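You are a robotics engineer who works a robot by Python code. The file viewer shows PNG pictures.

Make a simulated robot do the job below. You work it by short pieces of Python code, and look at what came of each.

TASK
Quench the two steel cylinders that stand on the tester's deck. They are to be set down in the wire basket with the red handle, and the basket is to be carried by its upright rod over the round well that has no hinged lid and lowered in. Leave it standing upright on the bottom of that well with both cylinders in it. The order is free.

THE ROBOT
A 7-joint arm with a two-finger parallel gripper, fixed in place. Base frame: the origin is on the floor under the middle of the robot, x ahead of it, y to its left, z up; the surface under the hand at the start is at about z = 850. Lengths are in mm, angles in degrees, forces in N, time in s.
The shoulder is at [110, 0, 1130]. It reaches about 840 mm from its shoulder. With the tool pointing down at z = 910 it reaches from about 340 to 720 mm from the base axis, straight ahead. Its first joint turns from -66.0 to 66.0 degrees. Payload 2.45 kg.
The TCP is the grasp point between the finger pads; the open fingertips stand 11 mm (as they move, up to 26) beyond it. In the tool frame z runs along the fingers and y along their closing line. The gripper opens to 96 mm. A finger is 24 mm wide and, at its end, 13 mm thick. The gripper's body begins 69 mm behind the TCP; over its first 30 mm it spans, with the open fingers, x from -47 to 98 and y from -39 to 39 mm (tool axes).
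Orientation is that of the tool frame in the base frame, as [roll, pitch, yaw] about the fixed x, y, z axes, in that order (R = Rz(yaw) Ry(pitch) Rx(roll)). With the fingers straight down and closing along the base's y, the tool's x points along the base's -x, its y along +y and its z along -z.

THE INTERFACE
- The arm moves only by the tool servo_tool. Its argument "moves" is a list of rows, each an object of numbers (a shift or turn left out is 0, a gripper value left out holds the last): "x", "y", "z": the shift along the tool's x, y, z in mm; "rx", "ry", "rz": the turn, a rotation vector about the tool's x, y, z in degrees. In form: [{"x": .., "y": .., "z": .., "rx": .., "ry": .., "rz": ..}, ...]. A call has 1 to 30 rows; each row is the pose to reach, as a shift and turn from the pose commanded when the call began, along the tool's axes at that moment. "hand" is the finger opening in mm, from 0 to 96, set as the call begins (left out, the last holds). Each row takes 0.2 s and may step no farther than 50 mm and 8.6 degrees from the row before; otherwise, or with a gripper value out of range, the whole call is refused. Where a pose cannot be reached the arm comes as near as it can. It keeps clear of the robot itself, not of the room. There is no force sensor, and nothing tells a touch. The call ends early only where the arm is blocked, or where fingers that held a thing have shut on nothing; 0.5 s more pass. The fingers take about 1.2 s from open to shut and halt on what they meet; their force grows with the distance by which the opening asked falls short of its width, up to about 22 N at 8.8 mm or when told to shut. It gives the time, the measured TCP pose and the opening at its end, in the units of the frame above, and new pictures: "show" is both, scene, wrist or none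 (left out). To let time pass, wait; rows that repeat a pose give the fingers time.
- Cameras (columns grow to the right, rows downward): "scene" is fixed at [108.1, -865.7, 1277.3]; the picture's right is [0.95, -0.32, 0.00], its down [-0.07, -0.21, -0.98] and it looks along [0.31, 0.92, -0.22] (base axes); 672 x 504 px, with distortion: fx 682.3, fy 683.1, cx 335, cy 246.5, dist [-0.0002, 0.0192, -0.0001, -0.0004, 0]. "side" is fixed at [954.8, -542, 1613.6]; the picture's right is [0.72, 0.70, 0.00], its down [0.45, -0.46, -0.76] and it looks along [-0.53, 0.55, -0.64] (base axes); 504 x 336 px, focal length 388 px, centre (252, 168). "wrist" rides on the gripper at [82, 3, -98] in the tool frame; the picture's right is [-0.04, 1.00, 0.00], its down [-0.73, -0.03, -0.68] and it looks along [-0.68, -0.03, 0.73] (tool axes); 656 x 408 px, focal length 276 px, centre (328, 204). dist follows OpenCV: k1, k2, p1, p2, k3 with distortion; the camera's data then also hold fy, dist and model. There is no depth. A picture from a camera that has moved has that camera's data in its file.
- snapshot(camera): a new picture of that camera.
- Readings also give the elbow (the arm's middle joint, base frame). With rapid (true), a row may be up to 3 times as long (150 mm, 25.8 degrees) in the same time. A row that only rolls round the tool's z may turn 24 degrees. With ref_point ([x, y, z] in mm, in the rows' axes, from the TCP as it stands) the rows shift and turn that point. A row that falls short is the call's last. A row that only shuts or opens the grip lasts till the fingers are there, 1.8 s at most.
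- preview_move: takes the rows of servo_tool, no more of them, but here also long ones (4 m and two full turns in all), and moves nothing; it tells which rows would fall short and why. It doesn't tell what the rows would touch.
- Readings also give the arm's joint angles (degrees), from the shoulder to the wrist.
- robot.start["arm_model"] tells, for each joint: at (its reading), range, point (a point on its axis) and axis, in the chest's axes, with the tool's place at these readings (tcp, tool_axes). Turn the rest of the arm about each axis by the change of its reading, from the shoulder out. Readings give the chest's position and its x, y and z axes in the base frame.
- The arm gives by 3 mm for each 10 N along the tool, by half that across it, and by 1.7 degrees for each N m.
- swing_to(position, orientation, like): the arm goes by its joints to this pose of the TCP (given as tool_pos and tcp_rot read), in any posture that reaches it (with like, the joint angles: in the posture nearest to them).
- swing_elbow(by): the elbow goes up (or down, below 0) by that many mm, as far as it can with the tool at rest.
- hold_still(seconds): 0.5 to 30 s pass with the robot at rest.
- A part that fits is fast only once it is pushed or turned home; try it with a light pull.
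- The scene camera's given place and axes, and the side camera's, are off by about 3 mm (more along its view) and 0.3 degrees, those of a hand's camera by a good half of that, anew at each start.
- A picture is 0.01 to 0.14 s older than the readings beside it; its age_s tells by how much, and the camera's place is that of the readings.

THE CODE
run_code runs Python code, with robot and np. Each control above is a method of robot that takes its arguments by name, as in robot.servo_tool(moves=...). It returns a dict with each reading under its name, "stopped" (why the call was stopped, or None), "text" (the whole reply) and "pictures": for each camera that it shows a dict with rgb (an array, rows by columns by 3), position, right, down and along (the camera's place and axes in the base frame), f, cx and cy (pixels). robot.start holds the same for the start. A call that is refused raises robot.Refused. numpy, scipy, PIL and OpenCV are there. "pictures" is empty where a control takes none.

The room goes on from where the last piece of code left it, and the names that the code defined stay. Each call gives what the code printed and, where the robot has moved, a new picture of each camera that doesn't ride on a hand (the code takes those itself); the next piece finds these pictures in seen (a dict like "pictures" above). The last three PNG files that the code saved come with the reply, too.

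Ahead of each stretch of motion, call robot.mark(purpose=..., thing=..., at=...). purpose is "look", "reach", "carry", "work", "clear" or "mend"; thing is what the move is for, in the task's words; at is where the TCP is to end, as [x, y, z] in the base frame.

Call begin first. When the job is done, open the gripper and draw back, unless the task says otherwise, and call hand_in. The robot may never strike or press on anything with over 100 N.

Request:
begin()

```text
The code runs in /workdir/runs/start0.
t: 0.0
tool_pos: [435.7, -133.7, 1275.9]
tcp_rot: [-179.9, 0.0, 180.0]
finger_gap: 95.9
joint angles: [21.8, 5.1, -0.7, 82.0, 0.0, 92.8, -22.5]
elbow: [165.0, -21.6, 1449.2]
chest position: [109.3, -0.6, 1129.3]
chest axes: [[1.0, -0.0002, 0.0], [0.0002, 1.0, 0.0], [0.0, 0.0, 1.0]]
at 0 s; pictures: scene, side
```

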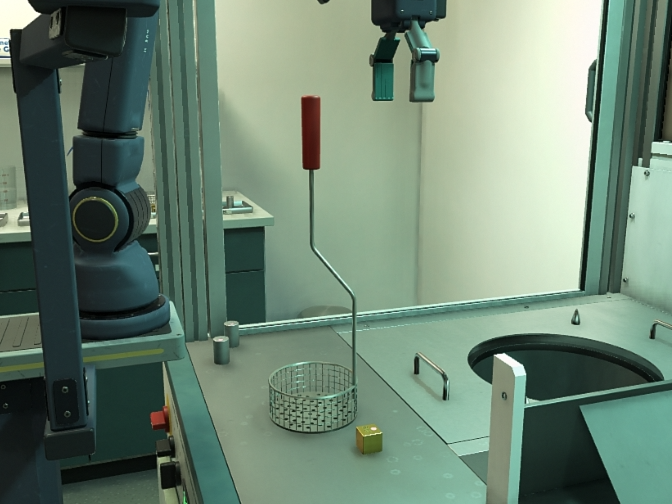

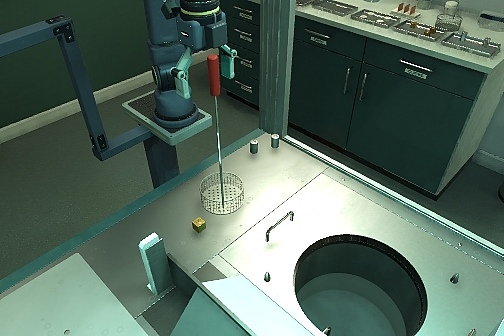

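```python
from PIL import Image
import cv2, json
print(robot.start.keys())
print(robot.start['arm_model'])
P={}
for c in ['scene','side','wrist']:
    r=robot.snapshot(camera=c)
    p=r['pictures'][c]; P[c]=p
    print(c,{k:v for k,v in p.items() if k!='rgb'})
    Image.fromarray(p['rgb']).resize((p['rgb'].shape[1]*2,p['rgb'].shape[0]*2),Image.LANCZOS).save(f'{c}0.png')
```

```text
dict_keys(['stopped', 'text', 't', 'tool_pos', 'tcp_rot', 'finger_gap', 'joint angles', 'elbow', 'chest position', 'chest axes', 'pictures', 'arm_model'])
{'at': [21.76, 5.15, -0.73, 82.03, 0.02, 92.84, -22.51], 'range': [[-64.0, 64.0], [-84.0, 118.0], [-147.0, 147.0], [2.0, 147.0], [-164.0, 164.0], [-115.0, 115.0], [-172.0, 172.0]], 'point': [[0.0, 0.0, -116.0], [0.0, 0.0, 0.0], [8.1, -3.2, 96.3], [52.4, -21.3, 318.6], [139.1, -57.1, 351.1], [325.8, -134.4, 361.0], [325.8, -134.5, 296.0]], 'axis': [[0.0, 0.0, -1.0], [0.3707, 0.9287, 0.0], [0.0833, -0.0332, 0.996], [0.3824, 0.924, -0.0011], [0.9229, -0.3819, 0.0493], [0.3824, 0.924, -0.0007], [-0.0006, -0.0005, -1.0]], 'slides': [False, False, False, False, False, False, False], 'tcp': [325.7, -134.5, 144.4], 'tool_axes': [[-1.0, -0.0005, 0.0006], [-0.0005, 1.0, -0.0005], [-0.0006, -0.0005, -1.0]]}
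scene {'position': array([ 108.1, -865.7, 1277.3]), 'right': array([ 0.9472, -0.3205,  0.    ]), 'down': array([-0.0695, -0.2054, -0.9762]), 'along': array([ 0.3129,  0.9247, -0.2168]), 'f': 682.3, 'cx': 335.0, 'cy': 246.5, 'fy': 683.1, 'dist': array([-0.0002,  0.0192, -0.0001, -0.0004,  0.    ]), 'model': 'radial', 'age_s': 0.047}
side {'position': array([ 954.8, -542. , 1613.6]), 'right': array([0.7163, 0.6978, 0.    ]), 'down': array([ 0.4495, -0.4614, -0.7649]), 'along': array([-0.5338,  0.5479, -0.6442]), 'f': 387.6, 'cx': 252.0, 'cy': 168.0, 'age_s': 0.04}
wrist {'position': array([ 354.6, -129.7, 1373.2]), 'right': array([ 0.0403,  0.9992, -0.0022]), 'down': array([ 0.7348, -0.028 ,  0.6778]), 'along': array([ 0.6771, -0.029 , -0.7353]), 'f': 276.5, 'cx': 328.0, 'cy': 204.0, 'age_s': 0.046}
at 0 s; pictures: scene0.png, side0.png, wrist0.png
```

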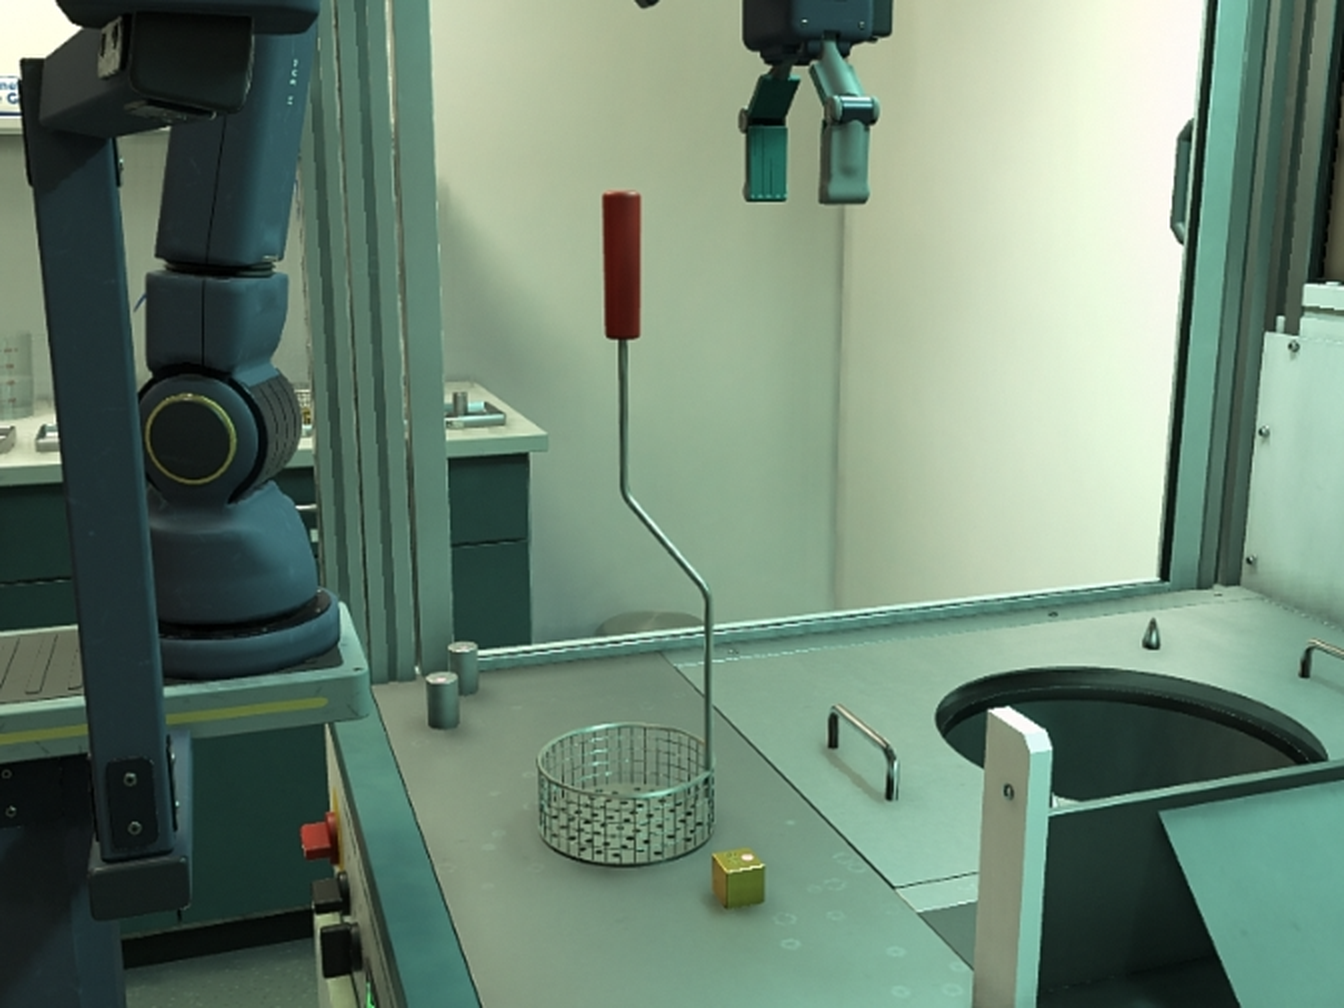

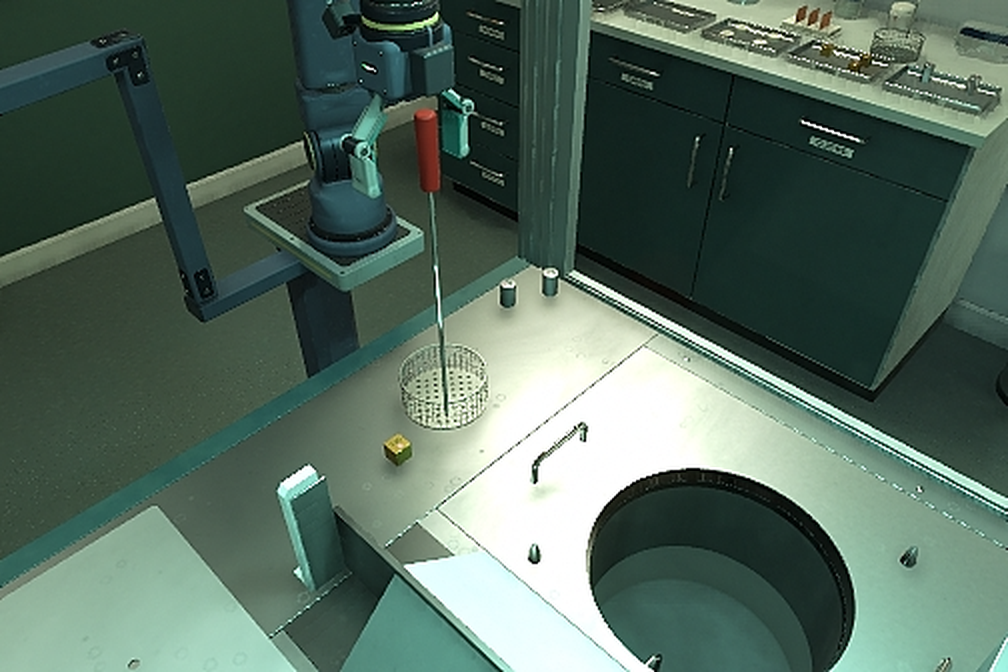

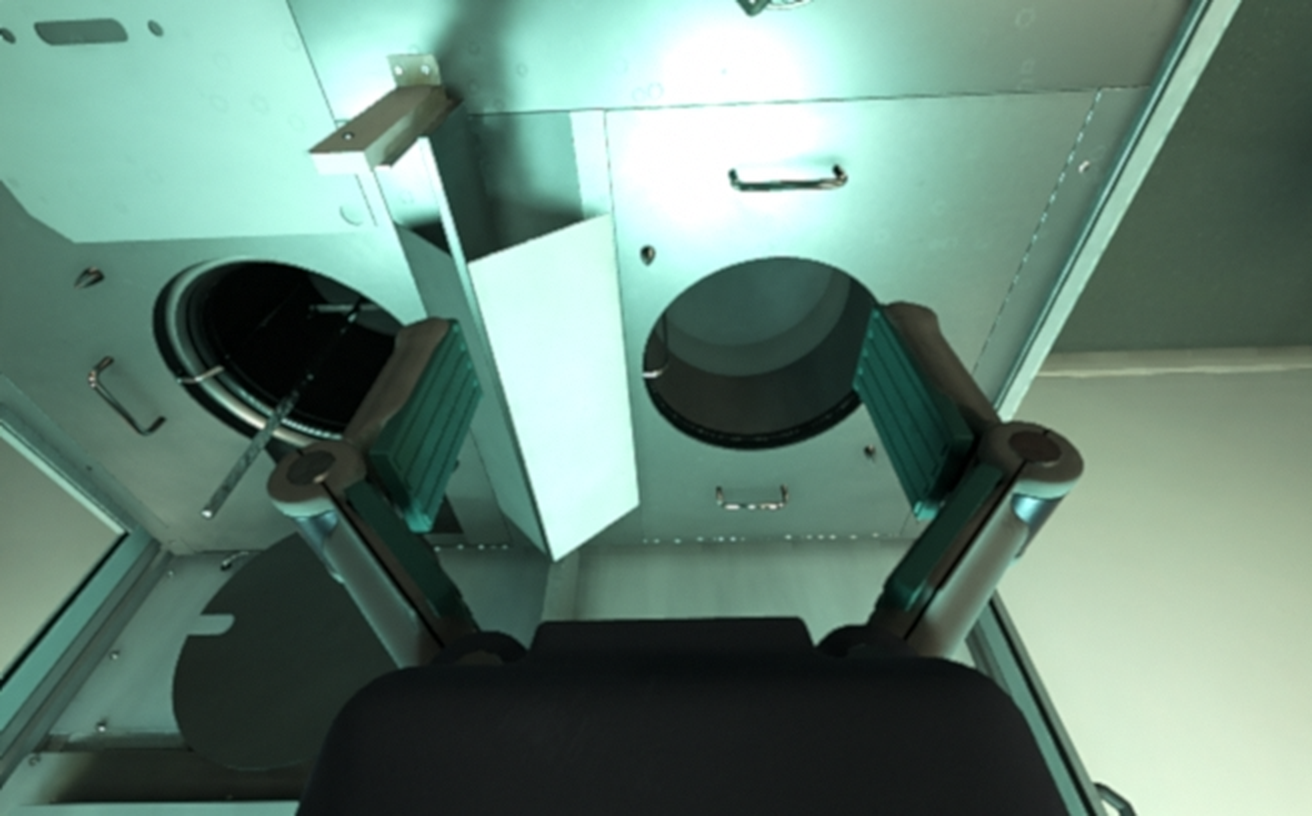

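```python
def ray(p,u,v):
    if 'dist' in p and p.get('dist') is not None:
        K=np.array([[p['f'],0,p['cx']],[0,p.get('fy',p['f']),p['cy']],[0,0,1]])
        x,y=cv2.undistortPoints(np.array([[[u,v]]],float),K,np.array(p['dist'],float)).ravel()
    else:
        x=(u-p['cx'])/p['f']; y=(v-p['cy'])/p['f']
    d=x*np.array(p['right'])+y*np.array(p['down'])+np.array(p['along'])
    return np.array(p['position'],float), d/np.linalg.norm(d)
def onz(p,u,v,z):
    o,d=ray(p,u,v); return o+d*(z-o[2])/d[2]
def proj(p,X):
    X=np.atleast_2d(X)-p['position']
    c=np.stack([X@p['right'],X@p['down'],X@p['along']],1)
    x=c[:,0]/c[:,2]; y=c[:,1]/c[:,2]
    if 'dist' in p:
        k1,k2,p1,p2,k3=p['dist']; r2=x*x+y*y
        s=1+k1*r2+k2*r2**2+k3*r2**3
        x,y=x*s+2*p1*x*y+p2*(r2+2*x*x), y*s+p1*(r2+2*y*y)+2*p2*x*y
    return np.stack([p['cx']+p['f']*x,p['cy']+p.get('fy',p['f'])*y],1)
def tri(*obs):
    A=np.zeros((3,3));b=np.zeros(3);rs=[]
    for p,u,v in obs:
        o,d=ray(p,u,v);M=np.eye(3)-np.outer(d,d);A+=M;b+=M@o;rs.append((o,M))
    X=np.linalg.solve(A,b)
    return X.round(1),[round(float(np.linalg.norm(M@(X-o))),1) for o,M in rs]
from PIL import ImageDraw
def crop(p,box,s,name,pts=None,step=10,gamma=1.0):
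    x0,y0,x1,y1=box
    a=p['rgb']
    if gamma!=1.0: a=(255*(a/255.)**gamma).astype(np.uint8)
    im=Image.fromarray(a).crop(box).resize(((x1-x0)*s,(y1-y0)*s),Image.BICUBIC)
    d=ImageDraw.Draw(im)
    for x in range((x0//step+1)*step,x1,step):
        X=(x-x0+.5)*s; d.line([X,0,X,8],fill=(255,255,0)); d.text((X-8,9),str(x),fill=(255,255,0))
    for y in range((y0//step+1)*step,y1,step):
        Y=(y-y0+.5)*s; d.line([0,Y,8,Y],fill=(255,255,0)); d.text((10,Y-5),str(y),fill=(255,255,0))
    if pts is not None:
        for u,v in pts:
            X=(u-x0+.5)*s;Y=(v-y0+.5)*s
            d.ellipse([X-1,Y-1,X+1,Y+1],fill=(255,0,255))
    im.save(name)
crop(P['scene'],(200,305,260,375),14,'a.png')
crop(P['side'],(240,122,290,165),20,'b.png')
crop(P['scene'],(255,345,395,465),8,'c.png')
```

```text
at 0 s; pictures: a.png, b.png, c.png
```

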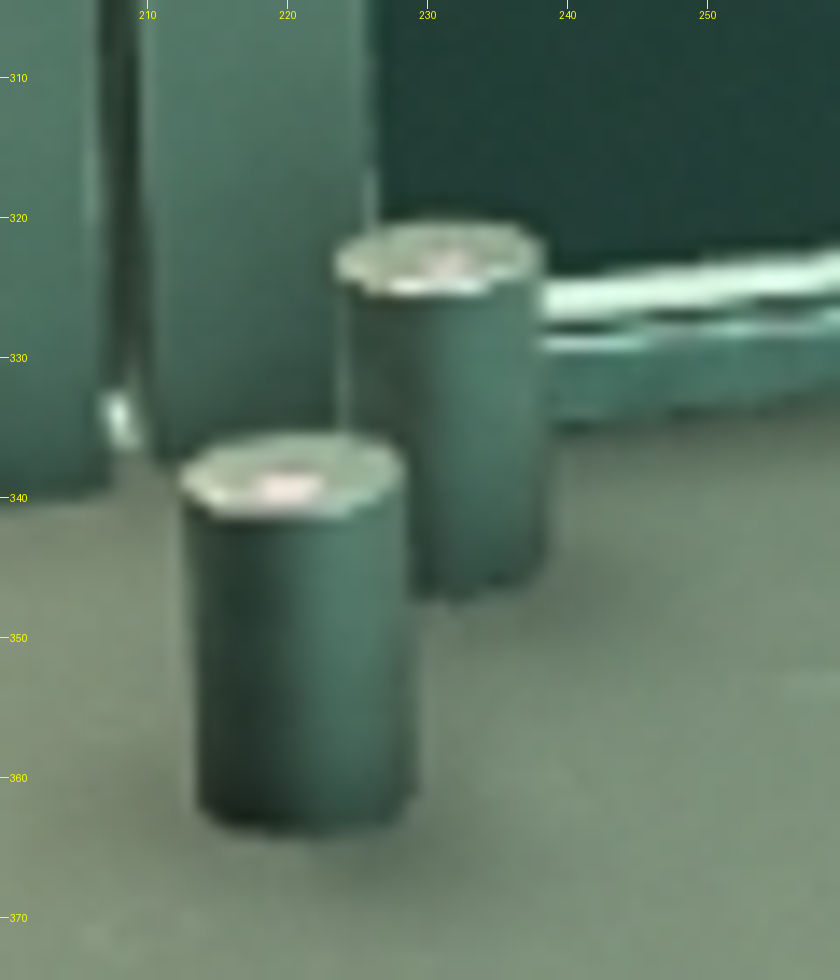

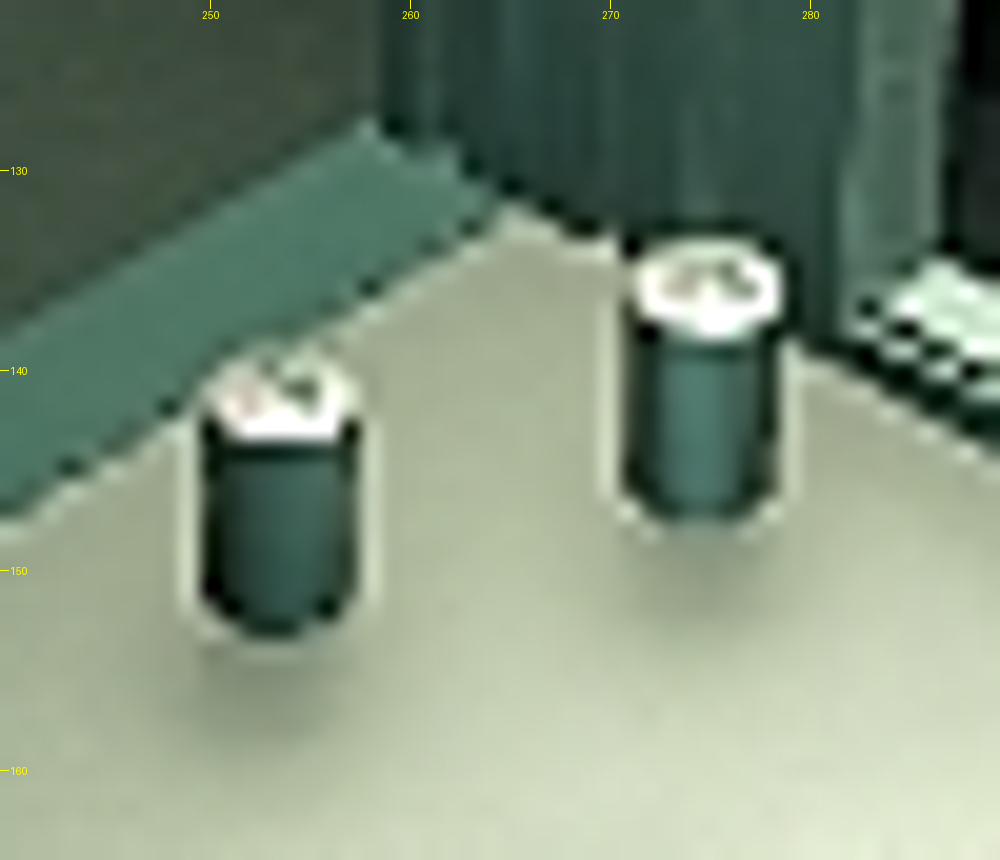

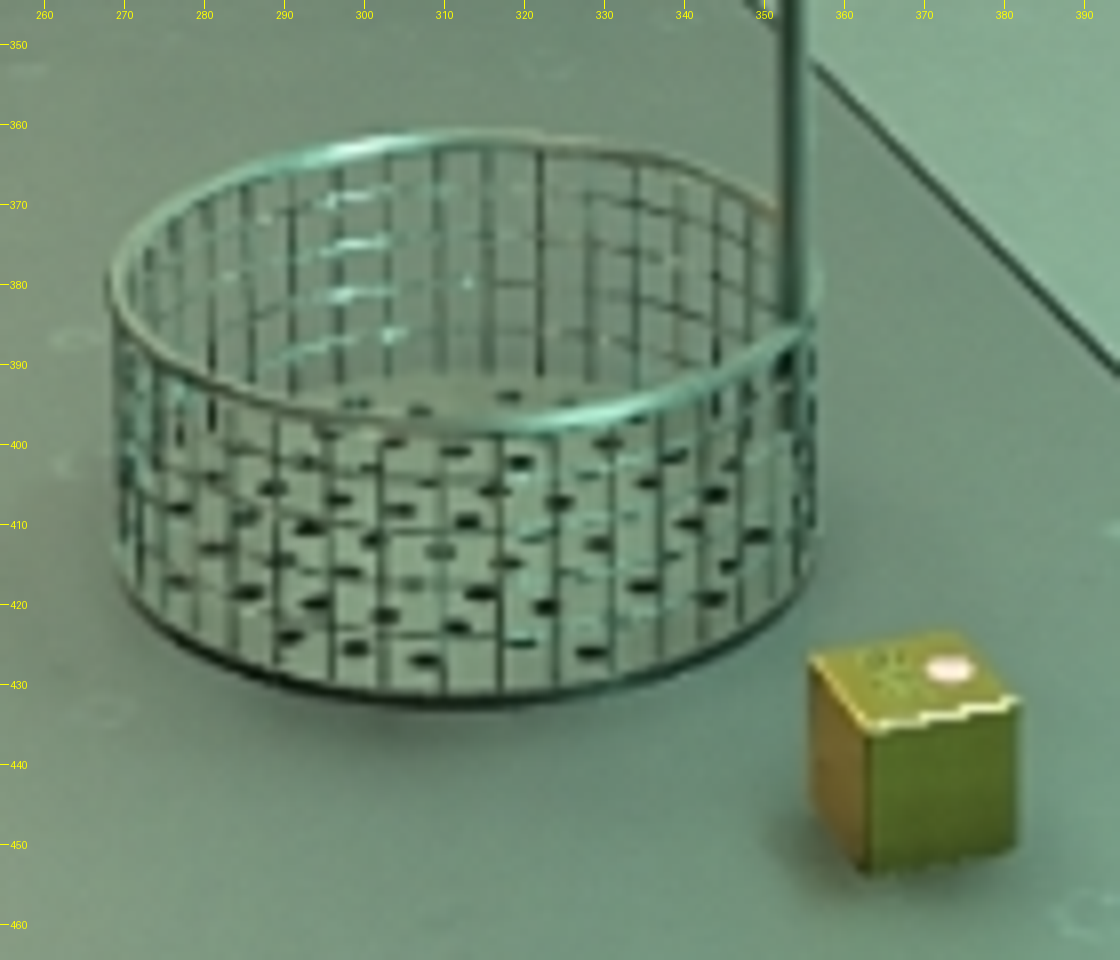

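```python
S,D,W=P['scene'],P['side'],P['wrist']
print('c1',tri((S,220.4,338.4),(D,253.6,141.2)))
print('c2',tri((S,230.9,323),(D,274.9,136)))
print('c1b',tri((S,221.3,361),(D,253.4,150.6)))
print('c2b',tri((S,231.6,344.6),(D,274.5,145.2)))
crop(D,(185,160,255,240),13,'a.png')
crop(D,(190,45,245,165),8,'b.png')
crop(S,(280,85,380,320),5,'c.png')
```

```text
c1 (array([267.4, 170.4, 894.7]), [3.5, 3.5])
c2 (array([296.6, 238.2, 895.1]), [3.8, 3.8])
c1b (array([267.1, 170. , 856.9]), [3.0, 3.0])
c2b (array([296.3, 239.1, 856.7]), [2.9, 2.9])
at 0 s; pictures: a.png, b.png, c.png
```

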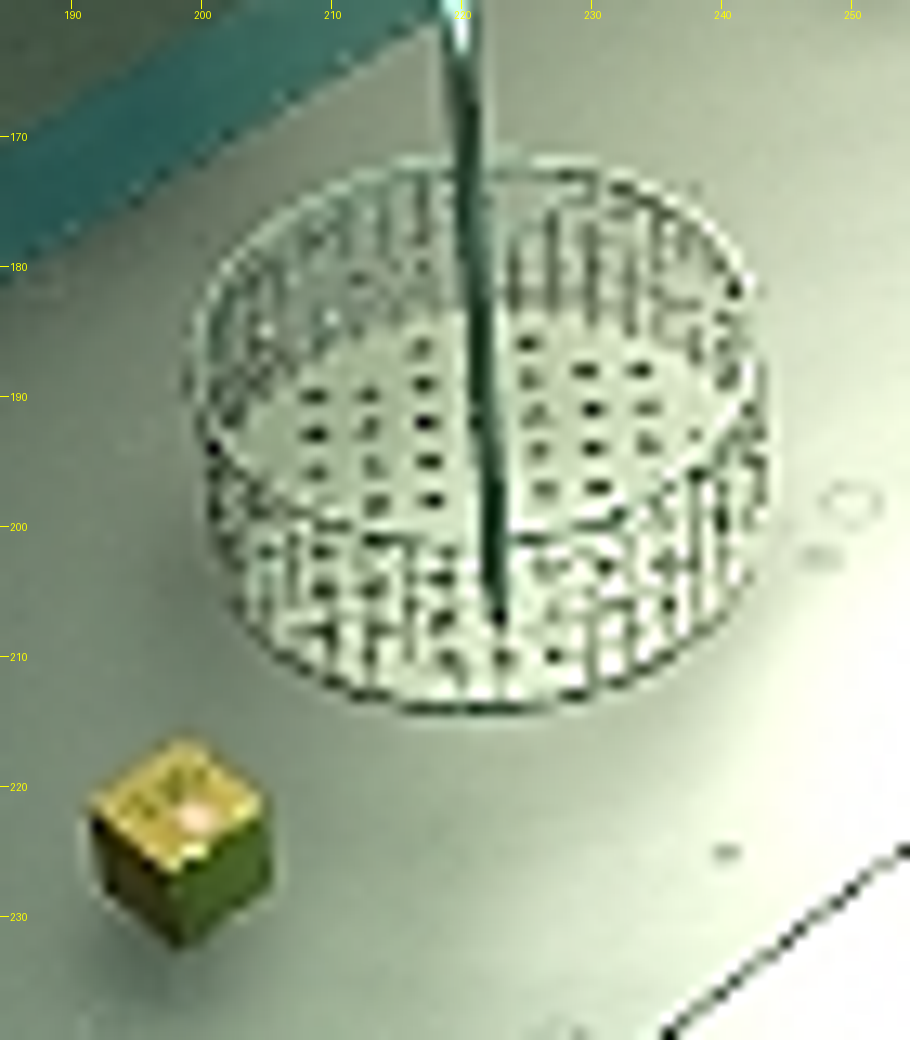

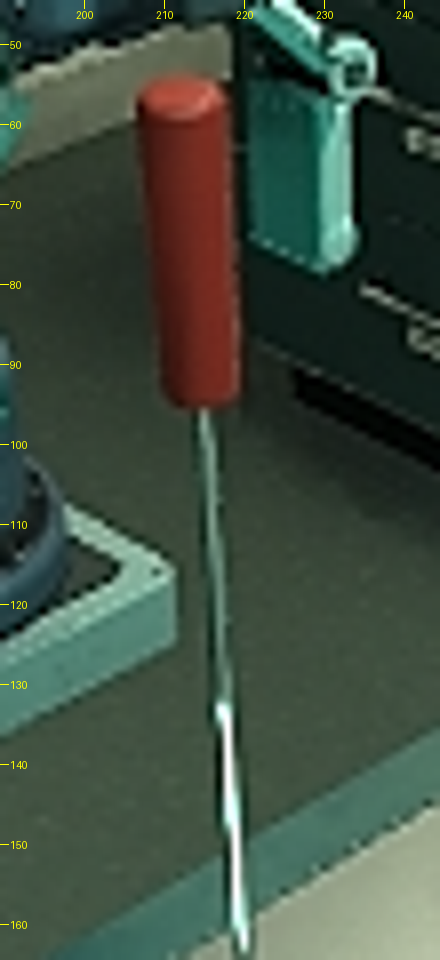

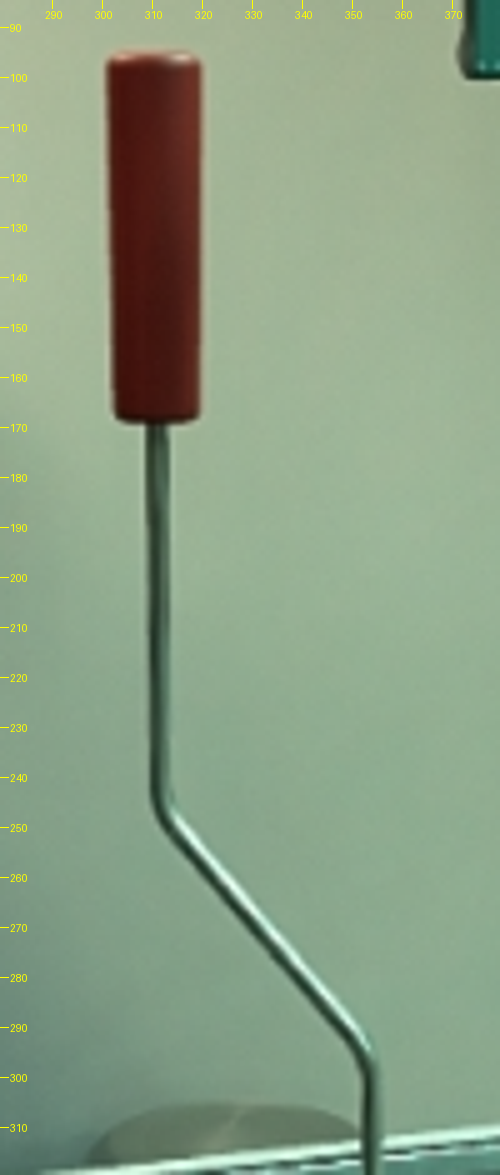

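```python
print('htop',tri((S,310.4,96),(D,212.4,56.5)))
print('hbot',tri((S,310.9,167.5),(D,214.7,92.5)))
print('cube',tri((S,368.7,429),(D,198.3,221.4)))
print('rim',tri((S,312.5,379),(D,221,186.3)))
crop(D,(200,155,504,336),4,'a.png')
crop(W,(290,30,590,290),4,'b.png')
crop(S,(320,280,672,504),4,'c.png')
```

```text
htop (array([ 355.2,  -46.6, 1272.5]), [3.7, 3.7])
hbot (array([ 354.8,  -46.4, 1186.3]), [2.6, 2.6])
cube (array([ 392.4, -159.5,  879.4]), [3.0, 3.0])
rim (array([355.5, -47.1, 902.7]), [3.5, 3.5])
at 0 s; pictures: a.png, b.png, c.png
```

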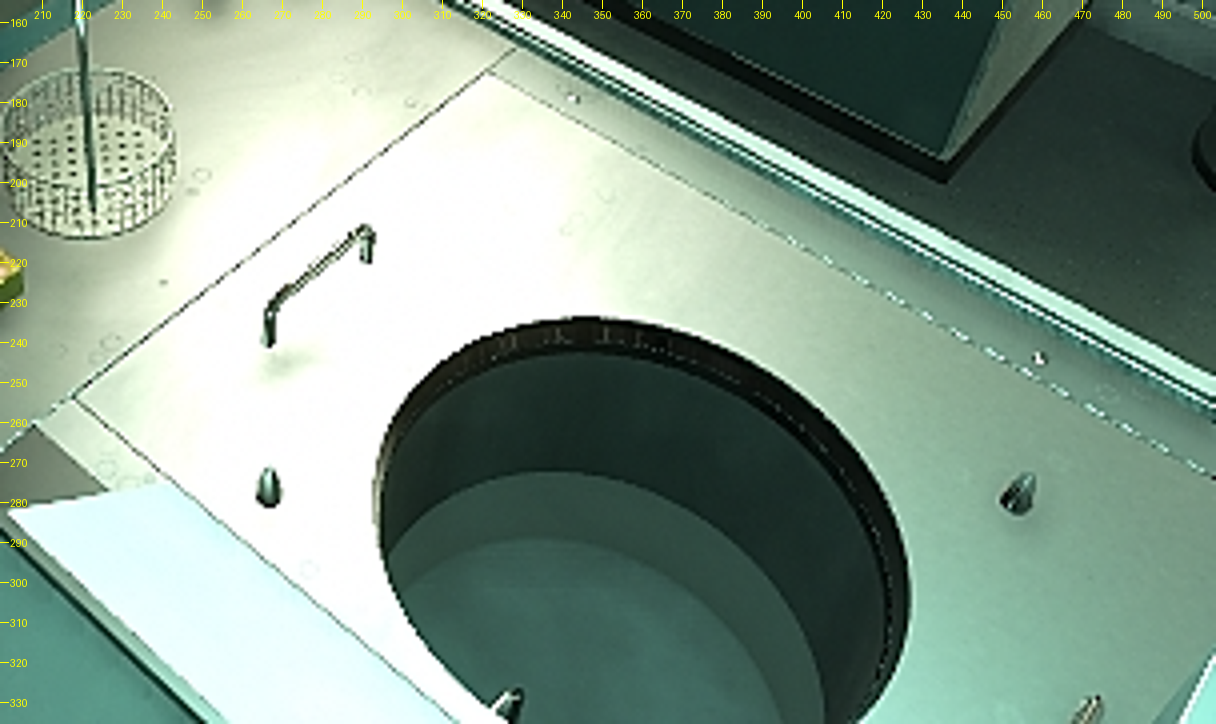

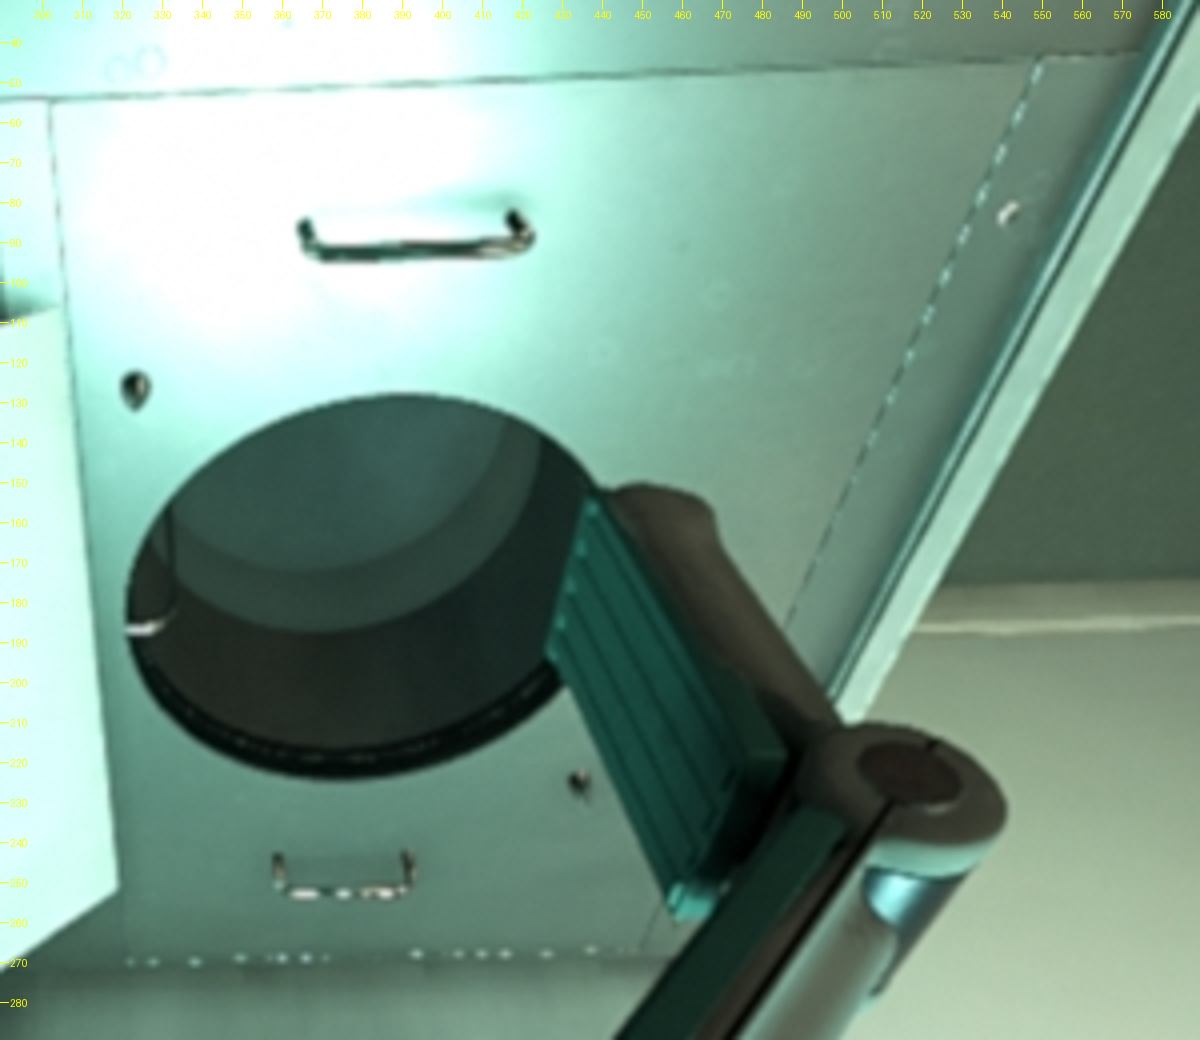

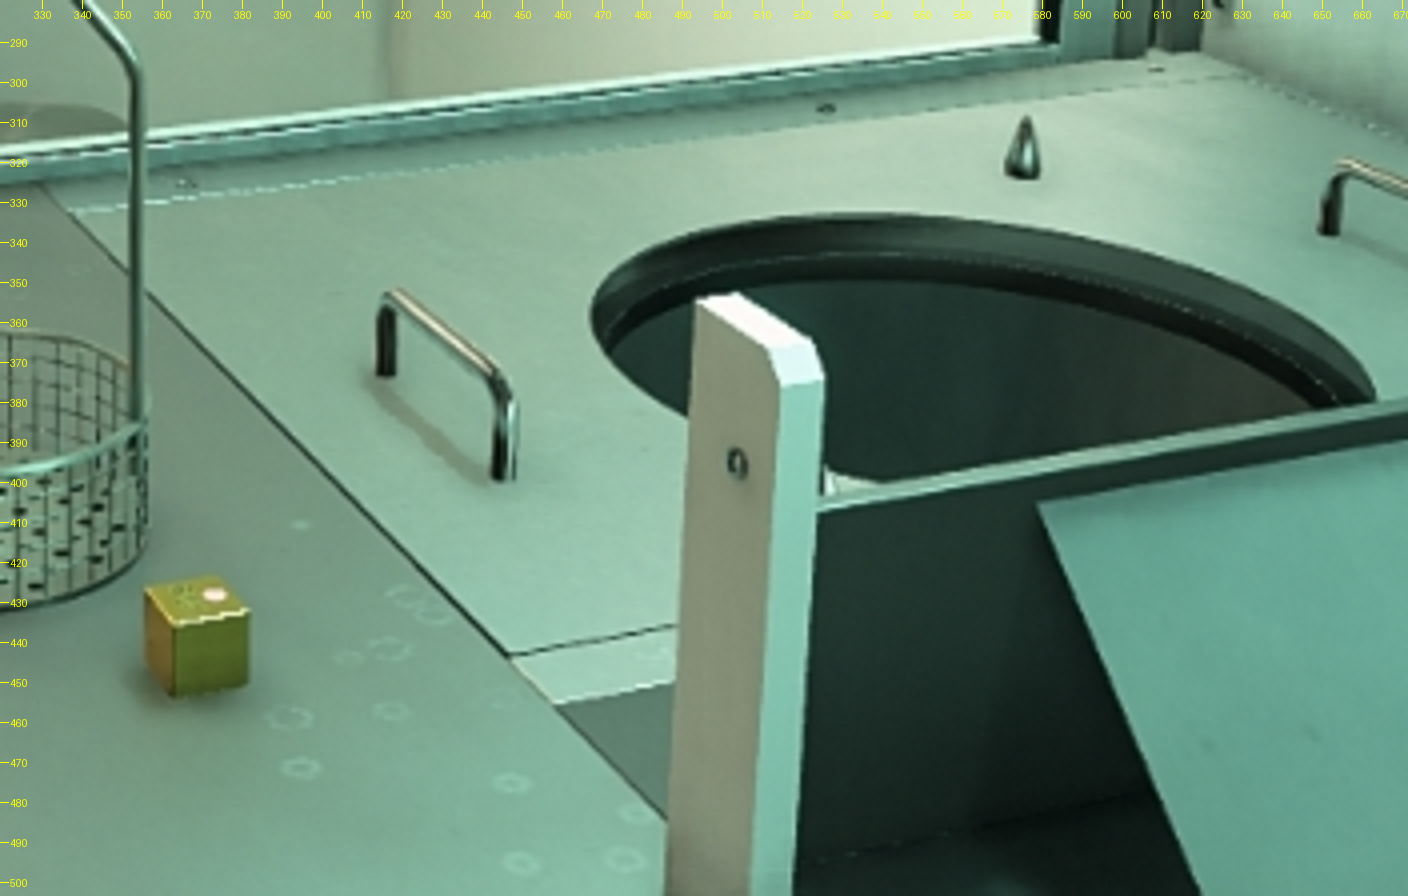

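```python
from scipy.optimize import least_squares
from scipy.spatial.transform import Rotation as Rot
def adj(p,x):
    q=dict(p); A=np.stack([p['right'],p['down'],p['along']],1)
    U,_,Vt=np.linalg.svd(A); A=U@Vt
    q['position']=p['position']+A@x[:3]
    B=A@Rot.from_rotvec(np.radians(x[3:6])).as_matrix()
    q['right'],q['down'],q['along']=B.T
    if 'dist' not in p: q['cx']=p['cx']-.5; q['cy']=p['cy']-.5
    return q
views={'S':(S,0),'D':(D,1),'W':(W,2)}
obs={
'A':({'S':(447.3,443),'D':(218.3,253.8),'W':(301.5,54.3)},1),
'B':({'S':(337.5,332.5),'D':(321.5,172),'W':(549.3,43.7)},1),
'H1':({'S':(445.2,398.3),'D':(266.7,240),'W':(365.7,85.8)},1),
'H2':({'S':(416,372.5),'D':(291.3,219),'W':(418,83.8)},1),
'P2':({'S':(575,322.5),'D':(453.3,280),'W':(434,224)},1),
'P1':({'D':(266.7,279),'W':(323,125.5)},1),
'S1':({'S':(366,325),'D':(342.7,179),'W':(541.7,82.7)},1),
'S2':({'S':(526,306.3),'D':(459.3,244)},1),
'H3':({'S':(651.7,337.3),'W':(391.7,243)},1),
'c1':({'S':(220.4,338.4),'D':(253.6,141.2)},0),
'c2':({'S':(230.9,323),'D':(274.9,136)},0),
'htop':({'S':(310.4,95.5),'D':(212.4,56.5)},0),
'hbot':({'S':(310.9,168),'D':(214.7,92.5)},0),
'cube':({'S':(368.7,429),'D':(198.3,221.4)},0),
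'rim':({'S':(312.5,379),'D':(221,186.3)},0),
}
def bundle():
    names=list(obs)
    X0=[tri(*[(views[k][0],*uv) for k,uv in obs[n][0].items()])[0] for n in names]
    def f(x):
        cam=x[:18].reshape(3,6); zd=x[18]; X=x[19:].reshape(-1,3); r=[]
        r+=list(cam[0]/[3,3,5,.3,.3,.3])+list(cam[1]/[3,3,5,.3,.3,.3])+list(cam[2]/[1.7,1.7,2.5,.17,.17,.17])+[(zd-850)/3]
        V={k:adj(p,cam[i]) for k,(p,i) in views.items()}
        for n,Xi in zip(names,X):
            for k,uv in obs[n][0].items(): r+=list((proj(V[k],Xi)[0]-uv)/.5)
            if obs[n][1]: r.append((Xi[2]-zd)/1.)
        return np.array(r)
    s=least_squares(f,np.r_[np.zeros(18),850,np.ravel(X0)])
    cam=s.x[:18].reshape(3,6)
    print(cam.round(2),s.x[18],s.cost)
    sd=np.sqrt(np.diag(np.linalg.inv(s.jac.T@s.jac)))[19:].reshape(-1,3)
    out=dict(zip(names,s.x[19:].reshape(-1,3)))
    for n,e in zip(names,sd): print(n,out[n].round(1),e.round(1))
    return cam,out,s.x[18]
cam,PT,zd=bundle()
Sa,Da,Wa=adj(S,cam[0]),adj(D,cam[1]),adj(W,cam[2])
def fitcirc(pts,x0,fixr=None):
    def f(x):
        r=[]
        for p,u,v in pts:
            X=onz(p,u,v,x[2]); r.append(np.hypot(*(X[:2]-x[:2]))-x[3])
        if fixr is not None: r+=list(10*(x[[0,1,3]]-fixr))
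        return r
    s=least_squares(f,x0); return s.x.round(1),np.round(s.fun,1)
def cp(p,x0,y0,s,L): return [(p,x0+a/s-.5,y0+b/s-.5) for a,b in L]
rim=cp(Da,200,155,4,[(590,316),(373,497),(911,595),(450,352),(800,394),(430,653),(880,695)])+cp(Wa,290,30,4,[(405,393),(125,615),(340,782),(200,480),(560,455),(200,737),(500,735)])+cp(Sa,320,280,4,[(590,315),(860,212),(1200,270),(1370,385),(660,400)])
print('rim',fitcirc(rim,[680,20,850,130]))
l1=cp(Da,200,155,4,[(550,471),(400,540),(700,515),(800,630),(824,710)])+cp(Wa,290,30,4,[(320,633),(200,602),(450,595),(520,520),(541,450)])
print('l1',fitcirc(l1,[680,20,750,130]))
l2=cp(Da,200,155,4,[(535,538),(410,580),(650,565),(750,650),(780,715)])+cp(Wa,290,30,4,[(310,571),(200,535),(420,540),(485,475),(505,420)])
print('l2',fitcirc(l2,[680,20,700,130]))
```

```text
[[-0.3   1.53  1.26 -0.41  0.09  0.08]
 [ 0.06 -0.67  0.91 -0.02 -0.07  0.15]
 [-0.23  0.59 -0.65 -0.02  0.05 -0.02]] 849.3702924916104 6.5508022798569305
A [ 487.4 -181.   849.1] [2.1 2.2 2.2]
B [487.2 237.4 849.2] [2.4 3.5 2.4]
H1 [544.2 -67.8 849.3] [2.2 2.4 2.3]
H2 [544.1  28.4 849.4] [2.3 2.6 2.3]
P2 [926.4 141.7 849.4] [3.3 3.3 2.4]
P1 [ 620.4 -151.   849.3] [2.3 2.3 2.3]
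S1 [550.8 255.4 849.6] [2.5 3.6 2.4]
S2 [895.  253.8 849.8] [3.4 4.  2.4]
H3 [1005.    34.1  849.1] [4.  3.3 2.4]
c1 [266.8 171.9 887.8] [2.5 3.9 2.7]
c2 [296.2 240.1 887.7] [2.6 4.2 2.7]
htop [ 355.5  -45.2 1268.3] [2.1 2.5 1.8]
hbot [ 354.9  -45.2 1180.4] [2.1 2.6 1.8]
cube [ 391.2 -159.6  873.9] [2.1 2.5 2.3]
rim [354.5 -46.5 896.8] [2.2 2.9 2.3]
rim (array([777. , -17.3, 849.1, 145.8]), array([ 1. ,  1.2,  1.2,  2.7, -0. ,  2.4,  1.1,  0.2,  0.7,  2. , -5.5,
       -4.3, -2.9, -1.8,  1.6,  0.4, -1.4,  0.7,  0.8]))
l1 (array([777.8, -19.1, 694.7, 141.1]), array([-1.2, -0.2, -0.8, -2.8, -1.3, -1.1,  1.2,  2.3,  2.1,  1.8]))
l2 (array([776.9, -17.6, 613.9, 139.1]), array([-2.1,  2.7, -1.2,  0.8, -0.7,  0.4, -1.8,  2.1,  1.1, -1.2]))
at 0 s; pictures: none, as the robot has not moved
```

```python
crop(D,(110,0,310,160),6,'a.png',gamma=.7)
crop(S,(300,0,460,110),7,'b.png',gamma=.7)
crop(S,(60,230,260,390),6,'c.png',gamma=.8)
r=robot.preview_move(moves=[{'x':50,'y':300,'z':0},{'x':150,'y':300,'z':380}])
print(r)
```

```text
{'stopped': None, 'text': 'every row is in reach', 'every row is in reach': '', 'pictures': {}}
at 0 s; pictures: scene, side, a.png, b.png, c.png
```

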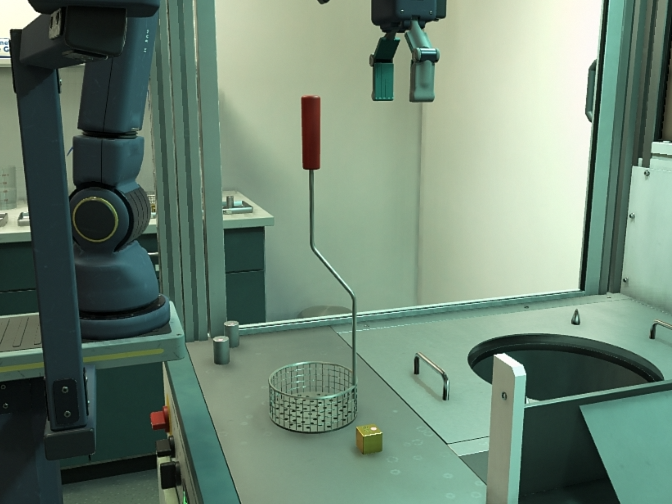

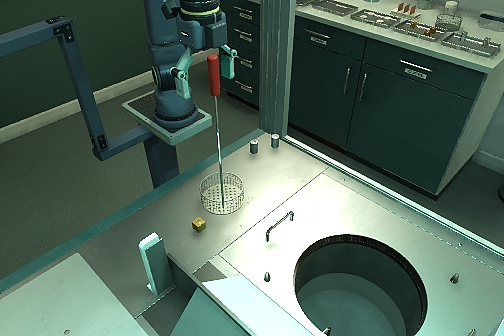

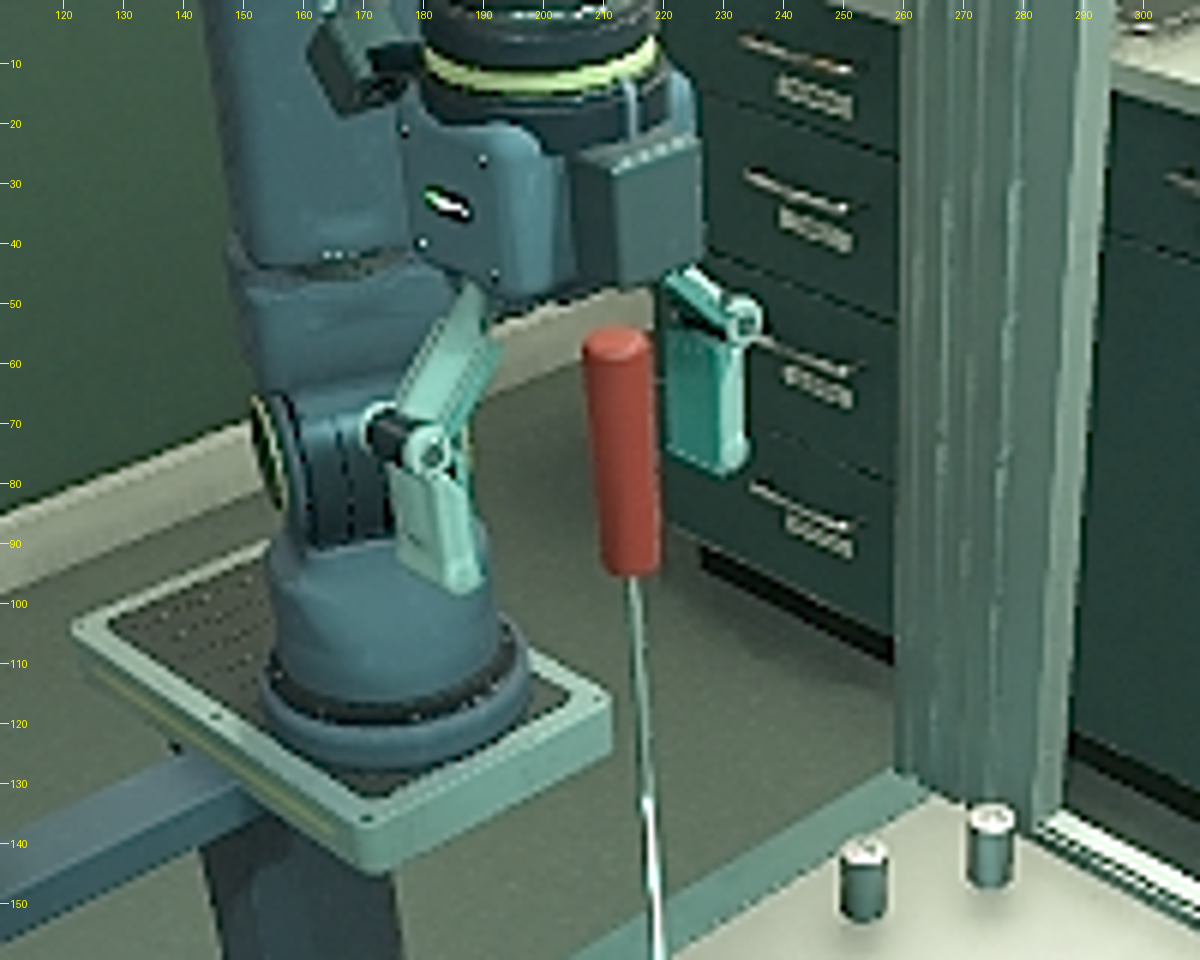

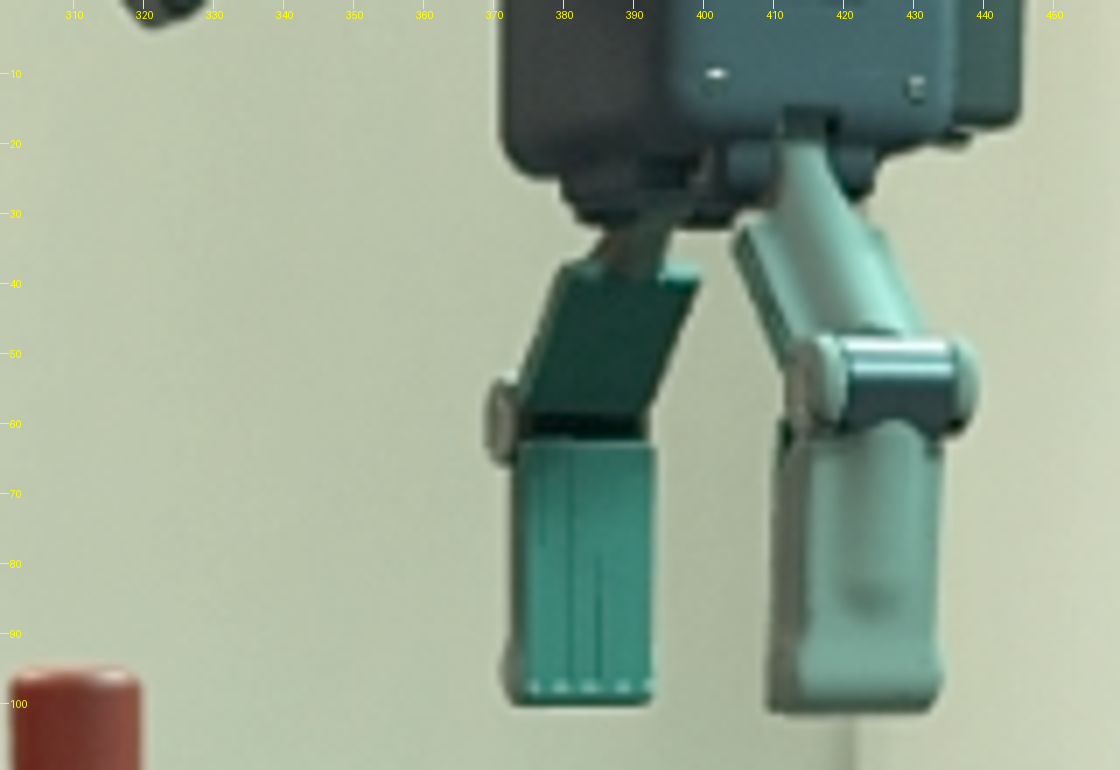

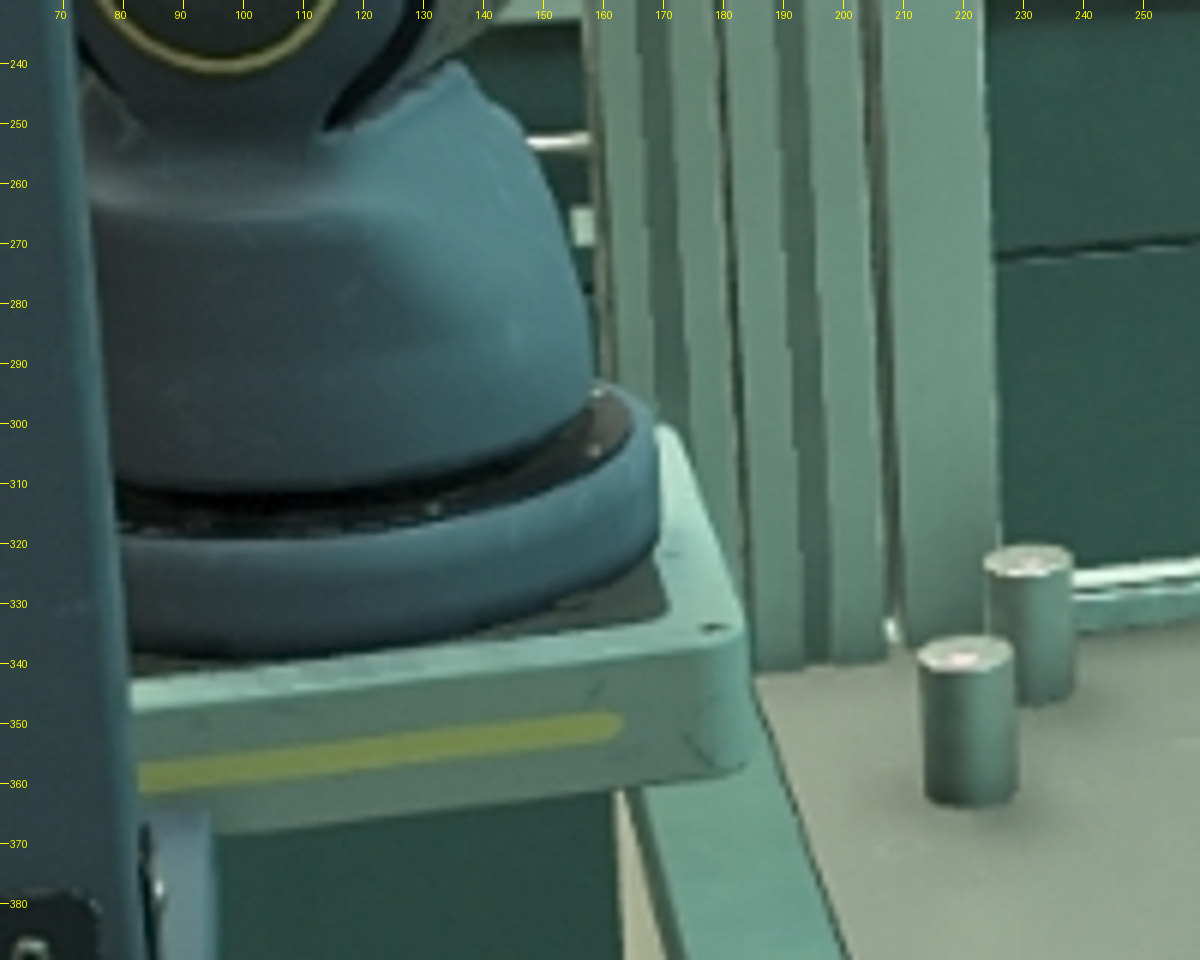

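```python
for u,v in [(185,341.5),(207,339.5),(212,337.5),(240,335),(330,324),(580,294)]: print('S',onz(Sa,u,v,850).round(1))
for u,v in [(258.5,127.5),(265,131.5),(281,139),(300,150),(329,166.5)]: print('D',onz(Da,u,v,850).round(1))
print('plate',tri((Sa,178,334),(Da,170.7,135.8)),tri((Sa,168,300.5),(Da,209,115.7)))
print('bend up',tri((Sa,311.3,246),(Da,217.3,132)),'bend low',tri((Sa,353.5,295),(Da,220,163)),'rod at rim',tri((Sa,353.7,385),(Da,222.3,200.5)))
print('rim r',[np.hypot(*(onz(Sa,u,v,897)[:2]-PT['rim'][:2])).round(1) for u,v in [(268.7,379),(356.5,379),(313,361.5),(312,398)]])
print('rim pts',[onz(Sa,u,v,897).round(1) for u,v in [(268.7,379),(356.5,379),(313,361.5),(312,398)]])
print('bottom',[onz(Sa,u,v,852).round(1) for u,v in [(313,391),(311,432)]])
# finger tips
print('finger far tip',tri((Sa,393,100),(Da,230,78.3)),tri((Sa,374.5,100),(Da,220.5,74)))
print('finger far top',tri((Sa,393,62.5),(Da,229.5,57)))
print('knuckle',tri((Sa,437.5,54.5),(Da,181.5,75)),tri((Sa,414,54.5),(Da,171.5,70)))
print('post top',tri((Sa,507,360),(Da,149,240)))
AM=robot.start['arm_model']; CH=np.array([109.3,-0.6,1129.3])
q0=np.array(AM['at']); JP=np.array(AM['point']); JA=np.array(AM['axis']); JA/=np.linalg.norm(JA,axis=1)[:,None]
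RNG=np.array(AM['range'])
def fk(q):
    R=np.eye(3);t=np.zeros(3);pts=[];axs=[]
    for i in range(7):
        pts.append(R@JP[i]+t+CH); axs.append(R@JA[i])
        Ri=Rot.from_rotvec(JA[i]*np.radians(q[i]-q0[i])).as_matrix()
        t=R@(JP[i]-Ri@JP[i])+t; R=R@Ri
    return R@np.array(AM['tcp'])+t+CH, R@np.array(AM['tool_axes']).T, np.array(pts), np.array(axs)
print(fk(q0))
```

```text
S [221.6 277.8 850. ]
S [259.1 275.1 850. ]
S [269.  282.2 850. ]
S [318.1 278.6 850. ]
S [488.3 282.1 850. ]
S [1054.   290.2  850. ]
D [187.6 278.6 850. ]
D [220.4 276.5 850. ]
D [288.6 281.5 850. ]
D [372.3 278.3 850. ]
D [488.2 275.1 850. ]
plate (array([179.6, -68.9, 989.2]), [0.4, 0.4]) (array([180.7,  70.6, 990.3]), [0.3, 0.3])
bend up (array([ 355.5,  -46.7, 1078.2]), [2.2, 2.2]) bend low (array([ 398.7,  -81. , 1021.5]), [1.5, 1.5]) rod at rim (array([399.5, -82.9, 897.9]), [0.7, 0.7])
rim r [np.float64(59.0), np.float64(59.0), np.float64(60.6), np.float64(58.0)]
rim pts [array([298.7, -27.4, 897. ]), array([410.3, -65.7, 897. ]), array([372.7,  11.2, 897. ]), array([ 336.9, -101.8,  897. ])]
bottom [array([372.1,  10.4, 852. ]), array([ 334.3, -104.6,  852. ])]
finger far tip (array([ 448.9,  -82.5, 1263.6]), [0.5, 0.5]) (array([ 423.7,  -84.2, 1264.1]), [0.9, 0.9])
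finger far top (array([ 448.7,  -81.5, 1307.2]), [0.1, 0.1])
knuckle (array([ 450.5, -193.9, 1311.7]), [0.3, 0.3]) (array([ 423.1, -194.2, 1311.5]), [0.5, 0.5])
post top (array([ 467.7, -330.9, 1018.2]), [1.9, 1.9])
(array([ 435. , -135.1, 1273.7]), array([[-1.e+00, -5.e-04, -6.e-04],
       [-5.e-04,  1.e+00, -5.e-04],
       [ 6.e-04, -5.e-04, -1.e+00]]), array([[ 1.0930e+02, -6.0000e-01,  1.0133e+03],
       [ 1.0930e+02, -6.0000e-01,  1.1293e+03],
       [ 1.1740e+02, -3.8000e+00,  1.2256e+03],
       [ 1.6170e+02, -2.1900e+01,  1.4479e+03],
       [ 2.4840e+02, -5.7700e+01,  1.4804e+03],
       [ 4.3510e+02, -1.3500e+02,  1.4903e+03],
       [ 4.3510e+02, -1.3510e+02,  1.4253e+03]]), array([[ 0.00000000e+00,  0.00000000e+00, -1.00000000e+00],
       [ 3.70718132e-01,  9.28745426e-01,  0.00000000e+00],
       [ 8.32976206e-02, -3.31990517e-02,  9.95971550e-01],
       [ 3.82398667e-01,  9.23996780e-01, -1.09999617e-03],
       [ 9.22889613e-01, -3.81895702e-01,  4.92994451e-02],
       [ 3.82398805e-01,  9.23997113e-01, -6.99997813e-04],
       [-5.99999817e-04, -4.99999848e-04, -9.99999695e-01]]))
at 0 s; pictures: none, as the robot has not moved
```

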